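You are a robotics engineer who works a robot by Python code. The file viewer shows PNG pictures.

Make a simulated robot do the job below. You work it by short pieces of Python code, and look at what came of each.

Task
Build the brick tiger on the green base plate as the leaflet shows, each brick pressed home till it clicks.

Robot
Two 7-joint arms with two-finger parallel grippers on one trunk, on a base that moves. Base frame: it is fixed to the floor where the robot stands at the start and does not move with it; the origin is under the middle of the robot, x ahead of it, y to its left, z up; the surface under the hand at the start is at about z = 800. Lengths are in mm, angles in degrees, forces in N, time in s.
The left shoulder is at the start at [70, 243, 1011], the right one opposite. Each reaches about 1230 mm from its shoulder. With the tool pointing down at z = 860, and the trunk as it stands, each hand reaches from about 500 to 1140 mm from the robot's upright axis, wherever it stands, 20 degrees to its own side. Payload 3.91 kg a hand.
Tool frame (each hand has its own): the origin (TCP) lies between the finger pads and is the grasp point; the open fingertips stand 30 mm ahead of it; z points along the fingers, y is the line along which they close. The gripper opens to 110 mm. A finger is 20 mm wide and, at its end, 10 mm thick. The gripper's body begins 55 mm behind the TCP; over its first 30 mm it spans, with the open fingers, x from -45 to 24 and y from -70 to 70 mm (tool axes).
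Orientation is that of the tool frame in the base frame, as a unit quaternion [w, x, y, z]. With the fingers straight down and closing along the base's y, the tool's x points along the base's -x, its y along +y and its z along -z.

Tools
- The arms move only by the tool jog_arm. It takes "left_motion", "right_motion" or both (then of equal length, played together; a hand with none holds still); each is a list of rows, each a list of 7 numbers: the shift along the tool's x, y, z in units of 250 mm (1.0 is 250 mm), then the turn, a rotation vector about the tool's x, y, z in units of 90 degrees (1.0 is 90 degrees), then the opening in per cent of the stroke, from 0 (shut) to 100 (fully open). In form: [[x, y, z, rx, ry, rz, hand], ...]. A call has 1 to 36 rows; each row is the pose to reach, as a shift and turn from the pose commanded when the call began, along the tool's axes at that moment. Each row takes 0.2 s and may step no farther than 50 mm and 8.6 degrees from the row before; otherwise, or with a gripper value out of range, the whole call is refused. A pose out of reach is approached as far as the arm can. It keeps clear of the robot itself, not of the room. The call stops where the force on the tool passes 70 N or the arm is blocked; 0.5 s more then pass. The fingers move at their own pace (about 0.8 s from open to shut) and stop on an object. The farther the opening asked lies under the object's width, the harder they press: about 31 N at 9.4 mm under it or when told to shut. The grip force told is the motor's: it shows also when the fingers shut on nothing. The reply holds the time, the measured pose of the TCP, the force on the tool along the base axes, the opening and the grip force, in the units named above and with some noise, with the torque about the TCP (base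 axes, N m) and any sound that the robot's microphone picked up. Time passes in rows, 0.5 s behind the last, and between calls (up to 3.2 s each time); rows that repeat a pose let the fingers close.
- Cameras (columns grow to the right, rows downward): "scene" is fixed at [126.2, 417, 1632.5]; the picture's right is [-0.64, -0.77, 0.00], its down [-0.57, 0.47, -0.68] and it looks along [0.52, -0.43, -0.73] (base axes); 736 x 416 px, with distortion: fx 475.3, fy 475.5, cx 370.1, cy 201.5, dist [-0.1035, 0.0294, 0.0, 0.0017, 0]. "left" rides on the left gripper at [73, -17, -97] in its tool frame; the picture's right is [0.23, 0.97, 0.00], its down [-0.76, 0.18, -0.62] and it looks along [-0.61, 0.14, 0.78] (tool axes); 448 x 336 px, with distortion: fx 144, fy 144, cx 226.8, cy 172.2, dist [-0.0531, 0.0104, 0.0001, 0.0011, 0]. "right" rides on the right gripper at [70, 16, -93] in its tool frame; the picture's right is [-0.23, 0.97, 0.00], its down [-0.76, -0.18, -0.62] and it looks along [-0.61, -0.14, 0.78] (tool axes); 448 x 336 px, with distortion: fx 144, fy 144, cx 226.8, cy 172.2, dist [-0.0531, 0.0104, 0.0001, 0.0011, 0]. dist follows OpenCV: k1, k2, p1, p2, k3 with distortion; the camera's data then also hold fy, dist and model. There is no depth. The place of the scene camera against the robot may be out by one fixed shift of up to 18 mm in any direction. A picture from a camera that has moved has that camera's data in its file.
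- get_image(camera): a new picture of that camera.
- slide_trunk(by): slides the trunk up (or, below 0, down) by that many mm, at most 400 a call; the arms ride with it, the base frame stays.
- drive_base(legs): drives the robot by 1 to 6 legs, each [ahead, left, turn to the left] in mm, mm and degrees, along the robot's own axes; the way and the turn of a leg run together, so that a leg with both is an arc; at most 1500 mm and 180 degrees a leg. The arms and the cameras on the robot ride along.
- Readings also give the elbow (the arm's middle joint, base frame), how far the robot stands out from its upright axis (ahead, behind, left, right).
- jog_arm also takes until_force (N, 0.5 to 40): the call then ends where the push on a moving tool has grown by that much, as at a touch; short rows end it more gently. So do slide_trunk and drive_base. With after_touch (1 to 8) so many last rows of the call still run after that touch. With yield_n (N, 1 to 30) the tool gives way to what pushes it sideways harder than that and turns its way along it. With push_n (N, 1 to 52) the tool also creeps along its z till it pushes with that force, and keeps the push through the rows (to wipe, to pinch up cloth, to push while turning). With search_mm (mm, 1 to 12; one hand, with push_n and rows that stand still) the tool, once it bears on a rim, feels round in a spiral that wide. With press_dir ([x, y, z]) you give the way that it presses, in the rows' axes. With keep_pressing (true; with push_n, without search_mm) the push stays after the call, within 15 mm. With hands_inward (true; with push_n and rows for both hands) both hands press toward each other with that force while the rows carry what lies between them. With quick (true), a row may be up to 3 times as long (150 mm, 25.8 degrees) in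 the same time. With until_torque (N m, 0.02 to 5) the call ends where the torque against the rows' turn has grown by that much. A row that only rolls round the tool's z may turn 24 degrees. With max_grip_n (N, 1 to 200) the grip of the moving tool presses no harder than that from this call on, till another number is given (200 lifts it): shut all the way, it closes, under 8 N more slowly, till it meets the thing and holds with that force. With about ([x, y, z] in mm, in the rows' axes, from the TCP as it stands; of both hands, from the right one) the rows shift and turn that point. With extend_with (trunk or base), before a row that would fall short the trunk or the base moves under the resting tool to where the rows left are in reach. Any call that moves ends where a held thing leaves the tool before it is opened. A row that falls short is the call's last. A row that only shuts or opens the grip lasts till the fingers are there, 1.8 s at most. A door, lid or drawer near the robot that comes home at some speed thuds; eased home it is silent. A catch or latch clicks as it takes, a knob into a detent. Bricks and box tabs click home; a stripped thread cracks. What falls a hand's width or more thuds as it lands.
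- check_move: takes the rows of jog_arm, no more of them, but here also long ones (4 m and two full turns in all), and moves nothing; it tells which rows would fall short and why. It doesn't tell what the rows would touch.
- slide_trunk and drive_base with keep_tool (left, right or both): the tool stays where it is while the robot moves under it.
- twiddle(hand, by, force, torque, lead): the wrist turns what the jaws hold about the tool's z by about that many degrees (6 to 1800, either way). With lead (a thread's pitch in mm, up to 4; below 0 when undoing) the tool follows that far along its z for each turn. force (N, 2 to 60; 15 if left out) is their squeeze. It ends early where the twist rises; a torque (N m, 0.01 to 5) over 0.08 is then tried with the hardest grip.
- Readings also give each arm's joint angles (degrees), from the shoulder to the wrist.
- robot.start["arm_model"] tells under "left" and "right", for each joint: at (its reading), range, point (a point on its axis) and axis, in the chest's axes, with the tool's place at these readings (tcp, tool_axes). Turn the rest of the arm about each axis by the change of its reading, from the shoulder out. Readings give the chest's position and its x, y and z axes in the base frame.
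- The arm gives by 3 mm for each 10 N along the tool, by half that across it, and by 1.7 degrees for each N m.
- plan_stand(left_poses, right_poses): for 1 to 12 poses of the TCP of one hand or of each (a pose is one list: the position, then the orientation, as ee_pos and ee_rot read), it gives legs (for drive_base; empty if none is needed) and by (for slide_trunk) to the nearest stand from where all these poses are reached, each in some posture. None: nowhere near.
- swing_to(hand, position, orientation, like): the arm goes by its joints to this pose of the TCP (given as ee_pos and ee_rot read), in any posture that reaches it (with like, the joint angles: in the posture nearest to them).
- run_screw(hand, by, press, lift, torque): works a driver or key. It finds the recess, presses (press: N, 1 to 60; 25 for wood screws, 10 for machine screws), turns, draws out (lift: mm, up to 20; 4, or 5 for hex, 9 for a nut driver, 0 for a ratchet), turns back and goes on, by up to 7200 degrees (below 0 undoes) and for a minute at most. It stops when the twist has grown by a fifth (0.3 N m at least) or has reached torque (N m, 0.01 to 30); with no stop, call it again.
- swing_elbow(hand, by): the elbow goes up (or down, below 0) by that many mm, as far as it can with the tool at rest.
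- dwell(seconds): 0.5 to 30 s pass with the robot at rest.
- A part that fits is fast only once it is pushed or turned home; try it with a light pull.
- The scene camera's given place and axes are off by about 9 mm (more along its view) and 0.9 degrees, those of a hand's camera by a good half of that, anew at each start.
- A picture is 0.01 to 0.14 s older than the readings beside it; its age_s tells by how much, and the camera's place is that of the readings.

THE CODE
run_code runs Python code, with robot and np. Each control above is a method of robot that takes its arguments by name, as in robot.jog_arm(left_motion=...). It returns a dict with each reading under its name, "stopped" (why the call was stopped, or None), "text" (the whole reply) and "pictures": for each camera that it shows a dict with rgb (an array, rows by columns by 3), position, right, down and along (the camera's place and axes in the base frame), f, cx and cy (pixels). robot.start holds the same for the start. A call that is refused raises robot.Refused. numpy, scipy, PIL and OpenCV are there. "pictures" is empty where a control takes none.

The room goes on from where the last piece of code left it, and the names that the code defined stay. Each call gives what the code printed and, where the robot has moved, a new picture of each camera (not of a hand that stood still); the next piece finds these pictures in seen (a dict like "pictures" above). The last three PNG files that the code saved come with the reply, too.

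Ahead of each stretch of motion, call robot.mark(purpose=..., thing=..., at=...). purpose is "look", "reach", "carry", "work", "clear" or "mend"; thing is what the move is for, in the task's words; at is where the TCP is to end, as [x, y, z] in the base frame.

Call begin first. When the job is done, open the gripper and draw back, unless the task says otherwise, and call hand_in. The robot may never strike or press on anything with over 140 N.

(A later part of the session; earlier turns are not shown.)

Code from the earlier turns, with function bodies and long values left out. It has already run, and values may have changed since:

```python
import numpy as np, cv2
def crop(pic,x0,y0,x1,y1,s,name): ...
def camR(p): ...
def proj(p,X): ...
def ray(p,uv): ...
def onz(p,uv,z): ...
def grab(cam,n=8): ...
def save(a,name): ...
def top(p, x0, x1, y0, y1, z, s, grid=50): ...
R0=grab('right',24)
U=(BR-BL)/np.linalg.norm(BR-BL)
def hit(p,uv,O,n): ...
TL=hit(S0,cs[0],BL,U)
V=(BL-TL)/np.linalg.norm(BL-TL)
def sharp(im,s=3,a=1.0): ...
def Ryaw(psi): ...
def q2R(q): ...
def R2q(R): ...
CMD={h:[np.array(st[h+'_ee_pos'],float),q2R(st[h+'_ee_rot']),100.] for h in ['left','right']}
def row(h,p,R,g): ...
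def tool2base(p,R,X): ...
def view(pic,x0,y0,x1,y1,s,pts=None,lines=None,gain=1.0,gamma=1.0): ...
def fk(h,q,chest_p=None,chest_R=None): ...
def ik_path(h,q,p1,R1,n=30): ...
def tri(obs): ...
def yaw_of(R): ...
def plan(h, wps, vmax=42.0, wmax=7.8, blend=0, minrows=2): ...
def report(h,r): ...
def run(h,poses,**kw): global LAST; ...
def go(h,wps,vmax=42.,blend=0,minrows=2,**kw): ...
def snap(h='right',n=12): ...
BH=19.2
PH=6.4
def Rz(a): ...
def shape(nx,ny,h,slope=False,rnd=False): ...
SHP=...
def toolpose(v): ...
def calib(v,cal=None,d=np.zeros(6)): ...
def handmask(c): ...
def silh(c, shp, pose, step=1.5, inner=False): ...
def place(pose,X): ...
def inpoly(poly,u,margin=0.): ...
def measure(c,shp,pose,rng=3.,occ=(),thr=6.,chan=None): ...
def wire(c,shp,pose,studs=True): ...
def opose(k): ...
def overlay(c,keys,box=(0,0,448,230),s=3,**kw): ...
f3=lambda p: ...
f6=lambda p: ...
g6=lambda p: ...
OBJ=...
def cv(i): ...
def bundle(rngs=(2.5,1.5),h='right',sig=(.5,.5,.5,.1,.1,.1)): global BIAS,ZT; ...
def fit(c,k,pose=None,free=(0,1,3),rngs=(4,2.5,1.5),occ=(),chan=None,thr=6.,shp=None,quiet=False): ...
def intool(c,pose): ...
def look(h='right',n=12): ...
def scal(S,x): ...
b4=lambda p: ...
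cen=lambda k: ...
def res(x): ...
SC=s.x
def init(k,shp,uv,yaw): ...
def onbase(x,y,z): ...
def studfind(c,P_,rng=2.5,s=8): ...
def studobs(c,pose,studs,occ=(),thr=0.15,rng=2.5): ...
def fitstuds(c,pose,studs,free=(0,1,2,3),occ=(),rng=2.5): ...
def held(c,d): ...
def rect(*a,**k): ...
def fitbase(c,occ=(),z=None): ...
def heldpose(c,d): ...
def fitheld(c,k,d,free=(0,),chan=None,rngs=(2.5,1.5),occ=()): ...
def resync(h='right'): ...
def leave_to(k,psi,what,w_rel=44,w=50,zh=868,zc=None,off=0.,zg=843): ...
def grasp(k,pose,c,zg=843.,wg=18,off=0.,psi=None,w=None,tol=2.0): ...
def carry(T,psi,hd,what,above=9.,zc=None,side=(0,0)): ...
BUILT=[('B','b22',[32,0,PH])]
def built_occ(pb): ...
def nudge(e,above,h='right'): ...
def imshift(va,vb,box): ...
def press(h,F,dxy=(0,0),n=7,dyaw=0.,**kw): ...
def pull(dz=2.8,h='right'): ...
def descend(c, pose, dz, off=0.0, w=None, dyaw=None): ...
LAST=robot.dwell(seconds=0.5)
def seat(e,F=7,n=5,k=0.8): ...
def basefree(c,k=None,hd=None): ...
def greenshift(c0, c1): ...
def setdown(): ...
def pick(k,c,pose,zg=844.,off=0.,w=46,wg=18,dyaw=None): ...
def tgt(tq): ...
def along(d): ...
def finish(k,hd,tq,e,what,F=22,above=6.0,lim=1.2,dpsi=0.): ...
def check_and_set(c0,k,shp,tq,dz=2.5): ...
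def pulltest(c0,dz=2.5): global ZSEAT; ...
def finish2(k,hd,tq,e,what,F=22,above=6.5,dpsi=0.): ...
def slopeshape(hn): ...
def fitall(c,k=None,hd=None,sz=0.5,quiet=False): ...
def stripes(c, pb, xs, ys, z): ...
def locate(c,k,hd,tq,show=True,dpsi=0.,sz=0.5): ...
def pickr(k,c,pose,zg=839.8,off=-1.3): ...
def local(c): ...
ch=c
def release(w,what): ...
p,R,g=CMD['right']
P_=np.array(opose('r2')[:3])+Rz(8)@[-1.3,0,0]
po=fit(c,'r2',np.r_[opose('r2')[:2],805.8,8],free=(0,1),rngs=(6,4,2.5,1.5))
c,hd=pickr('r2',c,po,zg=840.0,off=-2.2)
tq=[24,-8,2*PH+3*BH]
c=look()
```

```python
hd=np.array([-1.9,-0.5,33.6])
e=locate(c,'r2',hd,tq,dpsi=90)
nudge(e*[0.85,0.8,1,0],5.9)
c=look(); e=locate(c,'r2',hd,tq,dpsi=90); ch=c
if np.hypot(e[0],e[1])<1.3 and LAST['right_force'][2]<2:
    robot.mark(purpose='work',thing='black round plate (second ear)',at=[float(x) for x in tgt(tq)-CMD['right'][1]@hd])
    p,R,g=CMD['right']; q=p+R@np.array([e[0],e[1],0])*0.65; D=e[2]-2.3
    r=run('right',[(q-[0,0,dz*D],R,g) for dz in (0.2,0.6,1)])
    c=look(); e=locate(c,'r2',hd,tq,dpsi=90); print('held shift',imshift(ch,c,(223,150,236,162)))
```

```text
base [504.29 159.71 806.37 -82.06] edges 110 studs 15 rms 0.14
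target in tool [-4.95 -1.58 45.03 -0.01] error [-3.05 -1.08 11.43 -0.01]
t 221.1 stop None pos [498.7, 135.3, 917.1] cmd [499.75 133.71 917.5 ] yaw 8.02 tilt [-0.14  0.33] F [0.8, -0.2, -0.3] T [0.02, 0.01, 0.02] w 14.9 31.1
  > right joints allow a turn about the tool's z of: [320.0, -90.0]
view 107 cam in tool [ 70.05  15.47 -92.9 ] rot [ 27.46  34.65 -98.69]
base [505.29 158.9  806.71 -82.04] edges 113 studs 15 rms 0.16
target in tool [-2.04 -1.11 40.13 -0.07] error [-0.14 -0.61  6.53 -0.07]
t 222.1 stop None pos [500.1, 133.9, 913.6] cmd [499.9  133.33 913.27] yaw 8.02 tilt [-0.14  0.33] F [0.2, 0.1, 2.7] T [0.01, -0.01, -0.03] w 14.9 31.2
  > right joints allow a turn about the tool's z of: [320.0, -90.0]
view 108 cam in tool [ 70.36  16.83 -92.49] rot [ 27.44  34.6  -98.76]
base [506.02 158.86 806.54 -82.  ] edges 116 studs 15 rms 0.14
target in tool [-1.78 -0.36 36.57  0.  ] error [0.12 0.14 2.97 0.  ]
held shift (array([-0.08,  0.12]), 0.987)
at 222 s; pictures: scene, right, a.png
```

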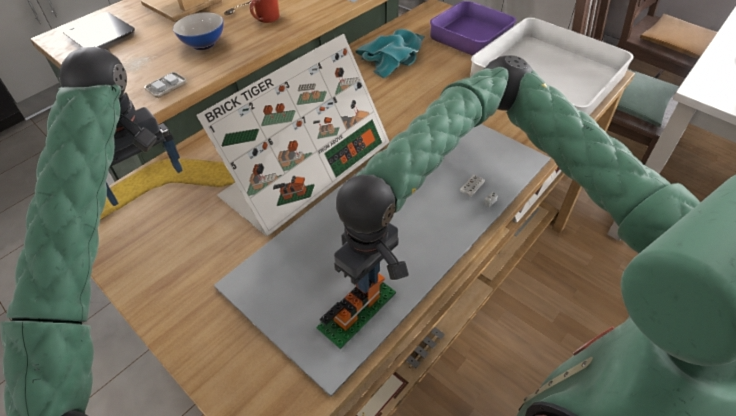

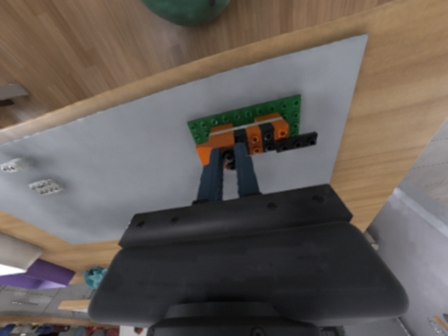

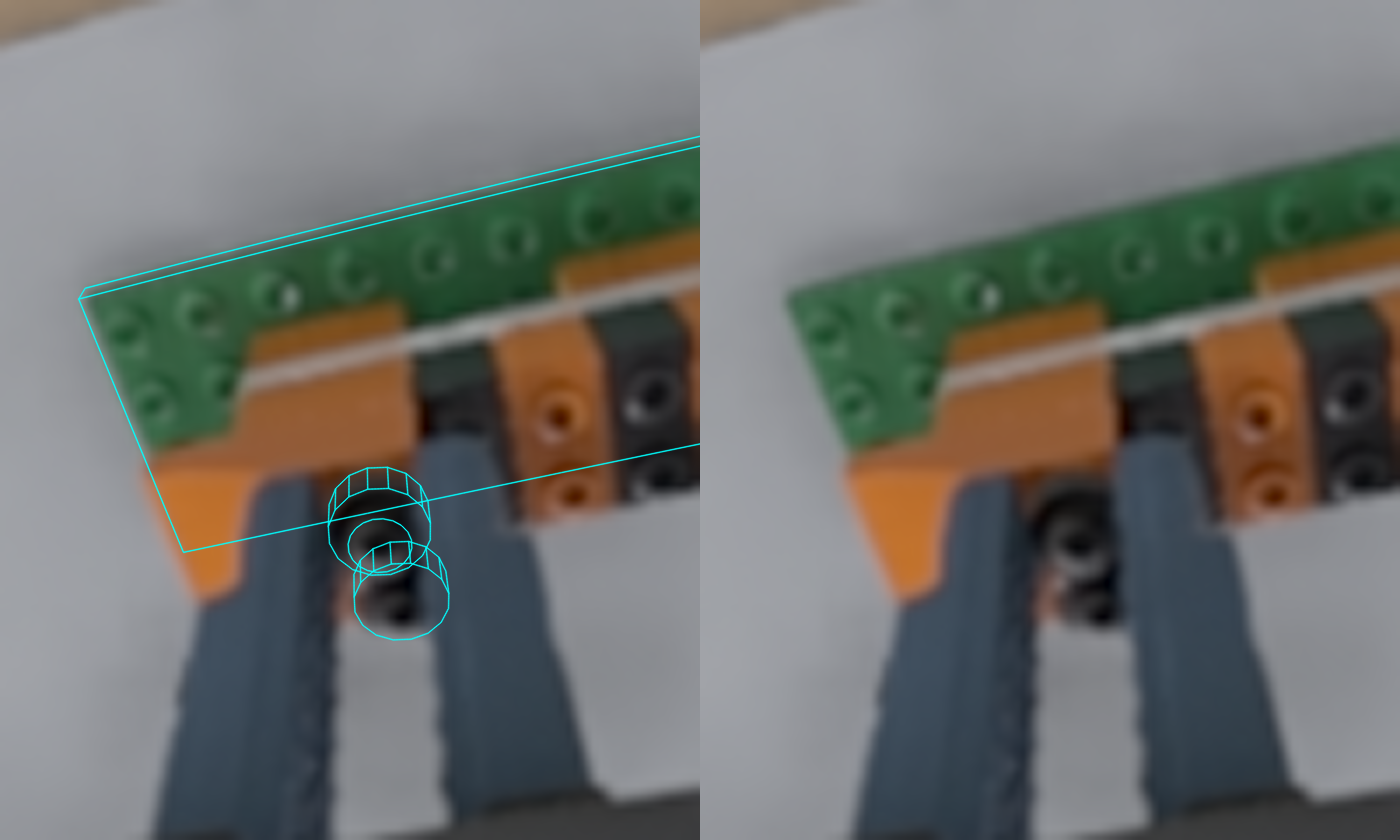

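```python
r=press('right',12,n=5)
c=look(); e=locate(c,'r2',hd,tq,dpsi=90); print('held shift',imshift(ch,c,(223,150,236,162)))
```

```text
t 223.3 stop None pos [500.2, 134.0, 911.0] cmd [499.9  133.33 913.27] yaw 8.02 tilt [-0.14  0.33] F [-1.4, 0.2, 12.7] T [-0.03, 0.05, -0.01] w 14.9 30.9
  > right joints allow a turn about the tool's z of: [310.0, -90.0]
  > heard: click
view 109 cam in tool [ 70.36  15.41 -92.4 ] rot [ 27.55  34.66 -98.74]
base [506.3  158.28 806.63 -81.96] edges 117 studs 15 rms 0.16
target in tool [-1.78 -0.37 33.88  0.04] error [0.12 0.13 0.28 0.04]
held shift (array([-0.12,  0.06]), 0.971)
at 223 s; pictures: scene, a.png
```

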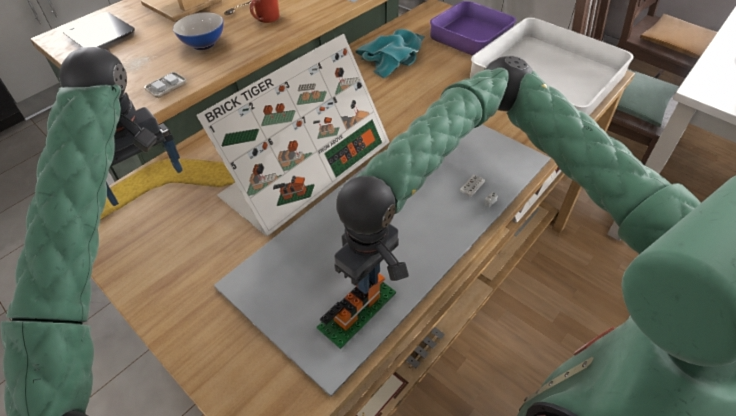

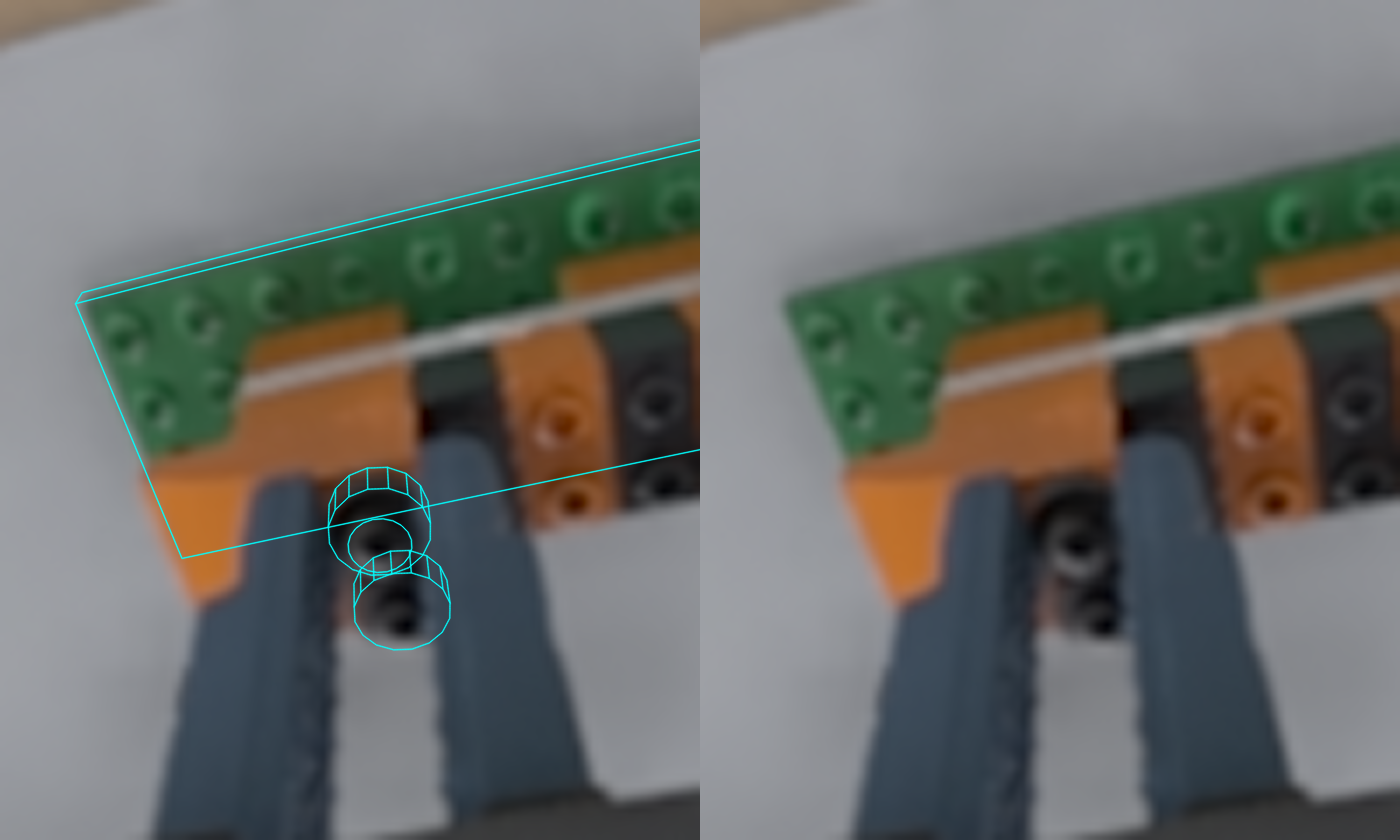

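```python
BUILT.append(('r2','rnd',list(tq)))
release(28,'black round plate (second ear)')
c1=look()
p,R,g=CMD['right']
robot.mark(purpose='clear',thing='brick tiger',at=[580.,70.,1010.])
r=go('right',[([p[0],p[1],950],R,45),([580,70,1010],8,110)],blend=12)
c=look(n=24); pb=fitall(c)
S6=scal(grab('scene',24),SC); b=fit(S6,'base',occ=built_occ(opose('base')),rngs=(2,1.5))
L=[]
for sh,po in built_occ(b)[-4:]: L+=wire(S6,sh,po)
save(np.hstack([view(S6,310,260,400,355,8,gamma=0.7),view(S6,310,260,400,355,8,gamma=0.7,lines=L)]),'a.png')
Rb=Rz(pb[3]); tv=rect(c,place(pb,[-95,50,55]),Rb[:,0],-Rb[:,1],190,100,6)
lf=rect(R0,TL+195*U+215*V,U,V,190,90,6,cv2.INTER_LANCZOS4)
save(255*(np.clip(np.vstack([tv,lf]),0,255)/255)**0.75,'b.png')
save(view(c1,170,80,335,185,8,gamma=0.7),'c.png')
```

```text
t 224.2 stop None pos [499.9, 134.1, 910.6] cmd [499.9  133.33 910.75] yaw 8.02 tilt [-0.24  0.21] F [0.2, -0.4, 0.3] T [-0.02, -0.01, 0.01] w 27.7 0.0
  > right joints allow a turn about the tool's z of: [320.0, -90.0]
view 110 cam in tool [ 70.33  15.41 -92.37] rot [ 27.56  34.66 -98.74]
t 226.0 stop None pos [581.2, 69.6, 1010.4] cmd [ 580.   70. 1010.] yaw 8.02 tilt [0. 0.] F [-0.4, -0.3, -0.3] T [0.0, -0.03, -0.02] w 109.6 0.1
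  > right joints allow a turn about the tool's z of: [320.0, -80.0]
view 111 cam in tool [ 70.37  15.17 -91.5 ] rot [ 27.38  34.64 -98.65]
base [506.22 158.02 806.63 -81.8 ] edges 177 studs 16 rms 0.11
fit base [504.81 155.21 806.57 -81.88] n 84 rms 0.12
at 226 s; pictures: scene, right, a.png, b.png, c.png
```

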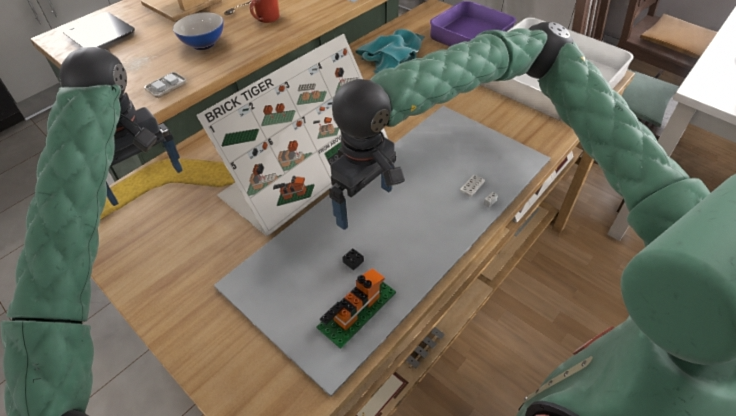

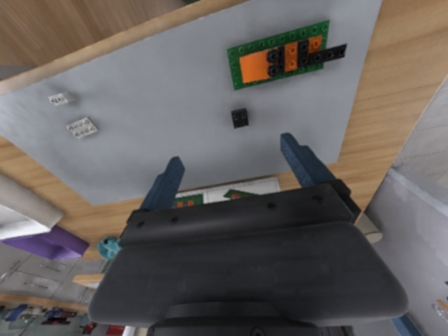

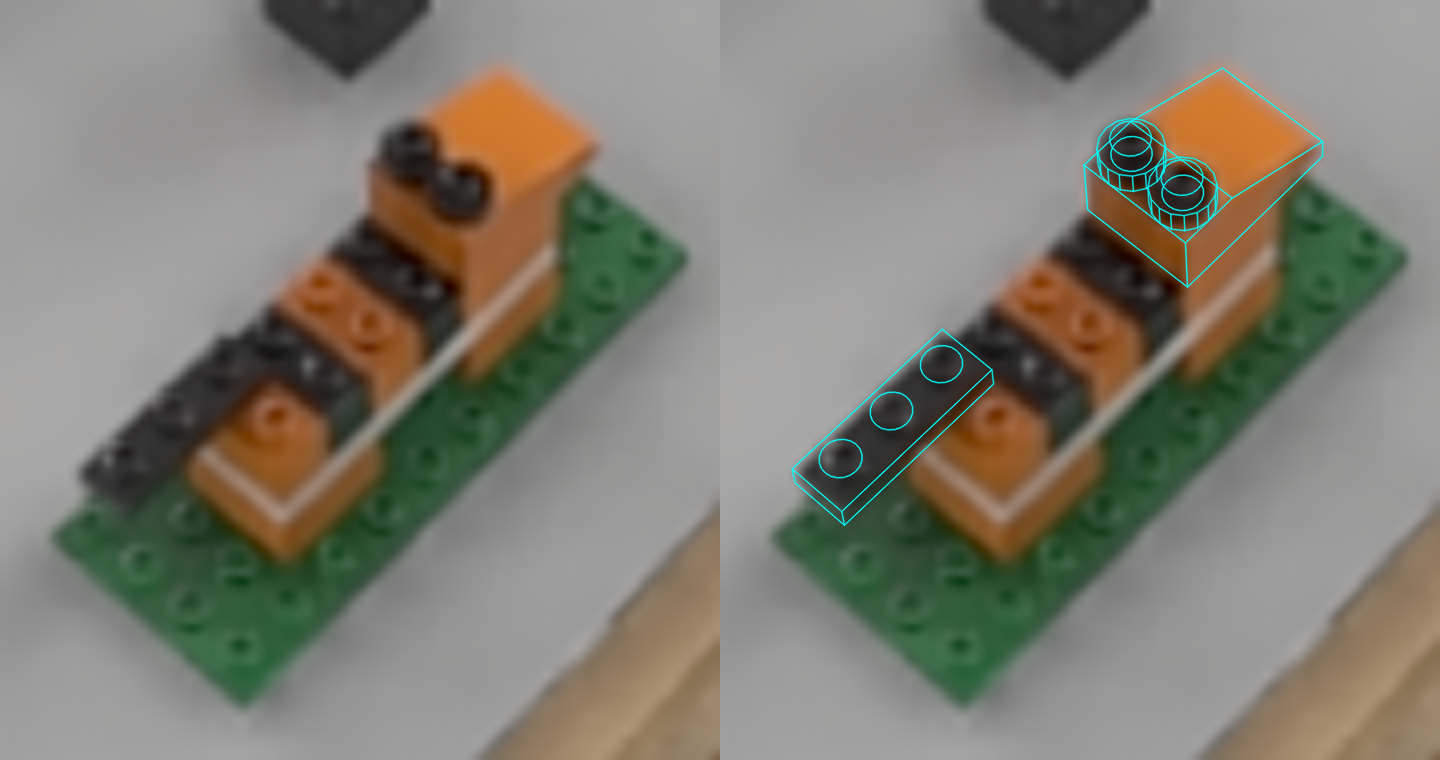

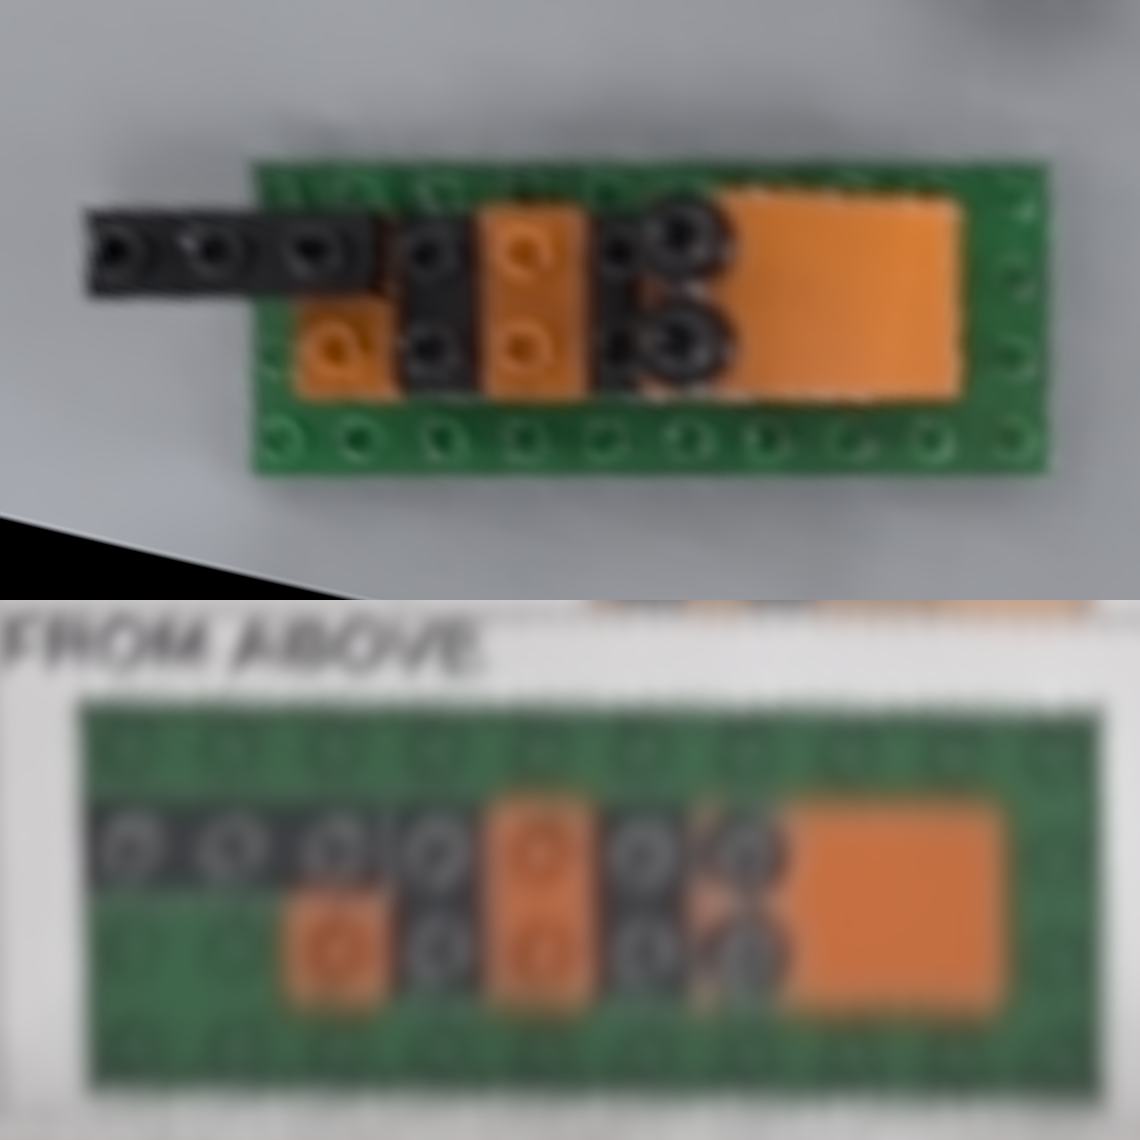

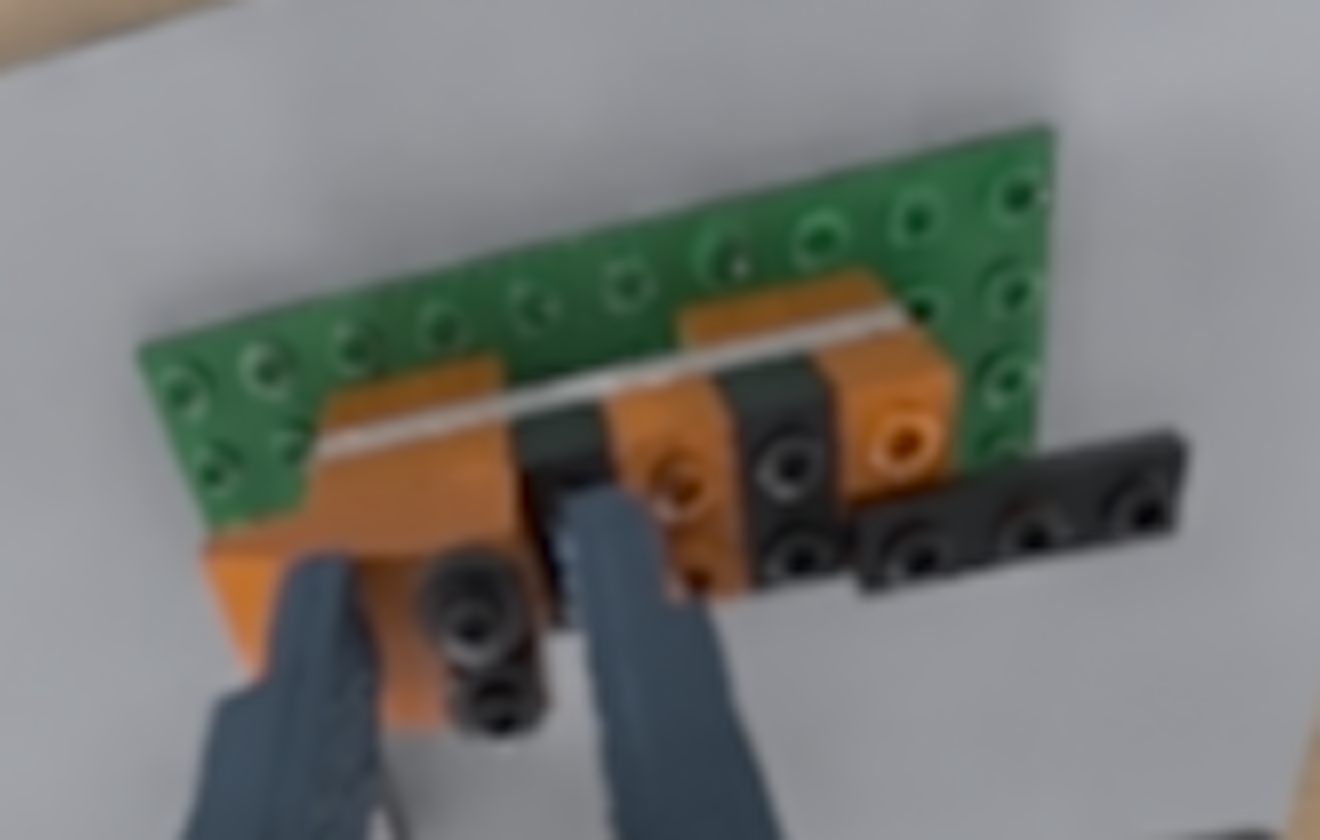

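Request:
hand_in()

```text
Handed in.
```

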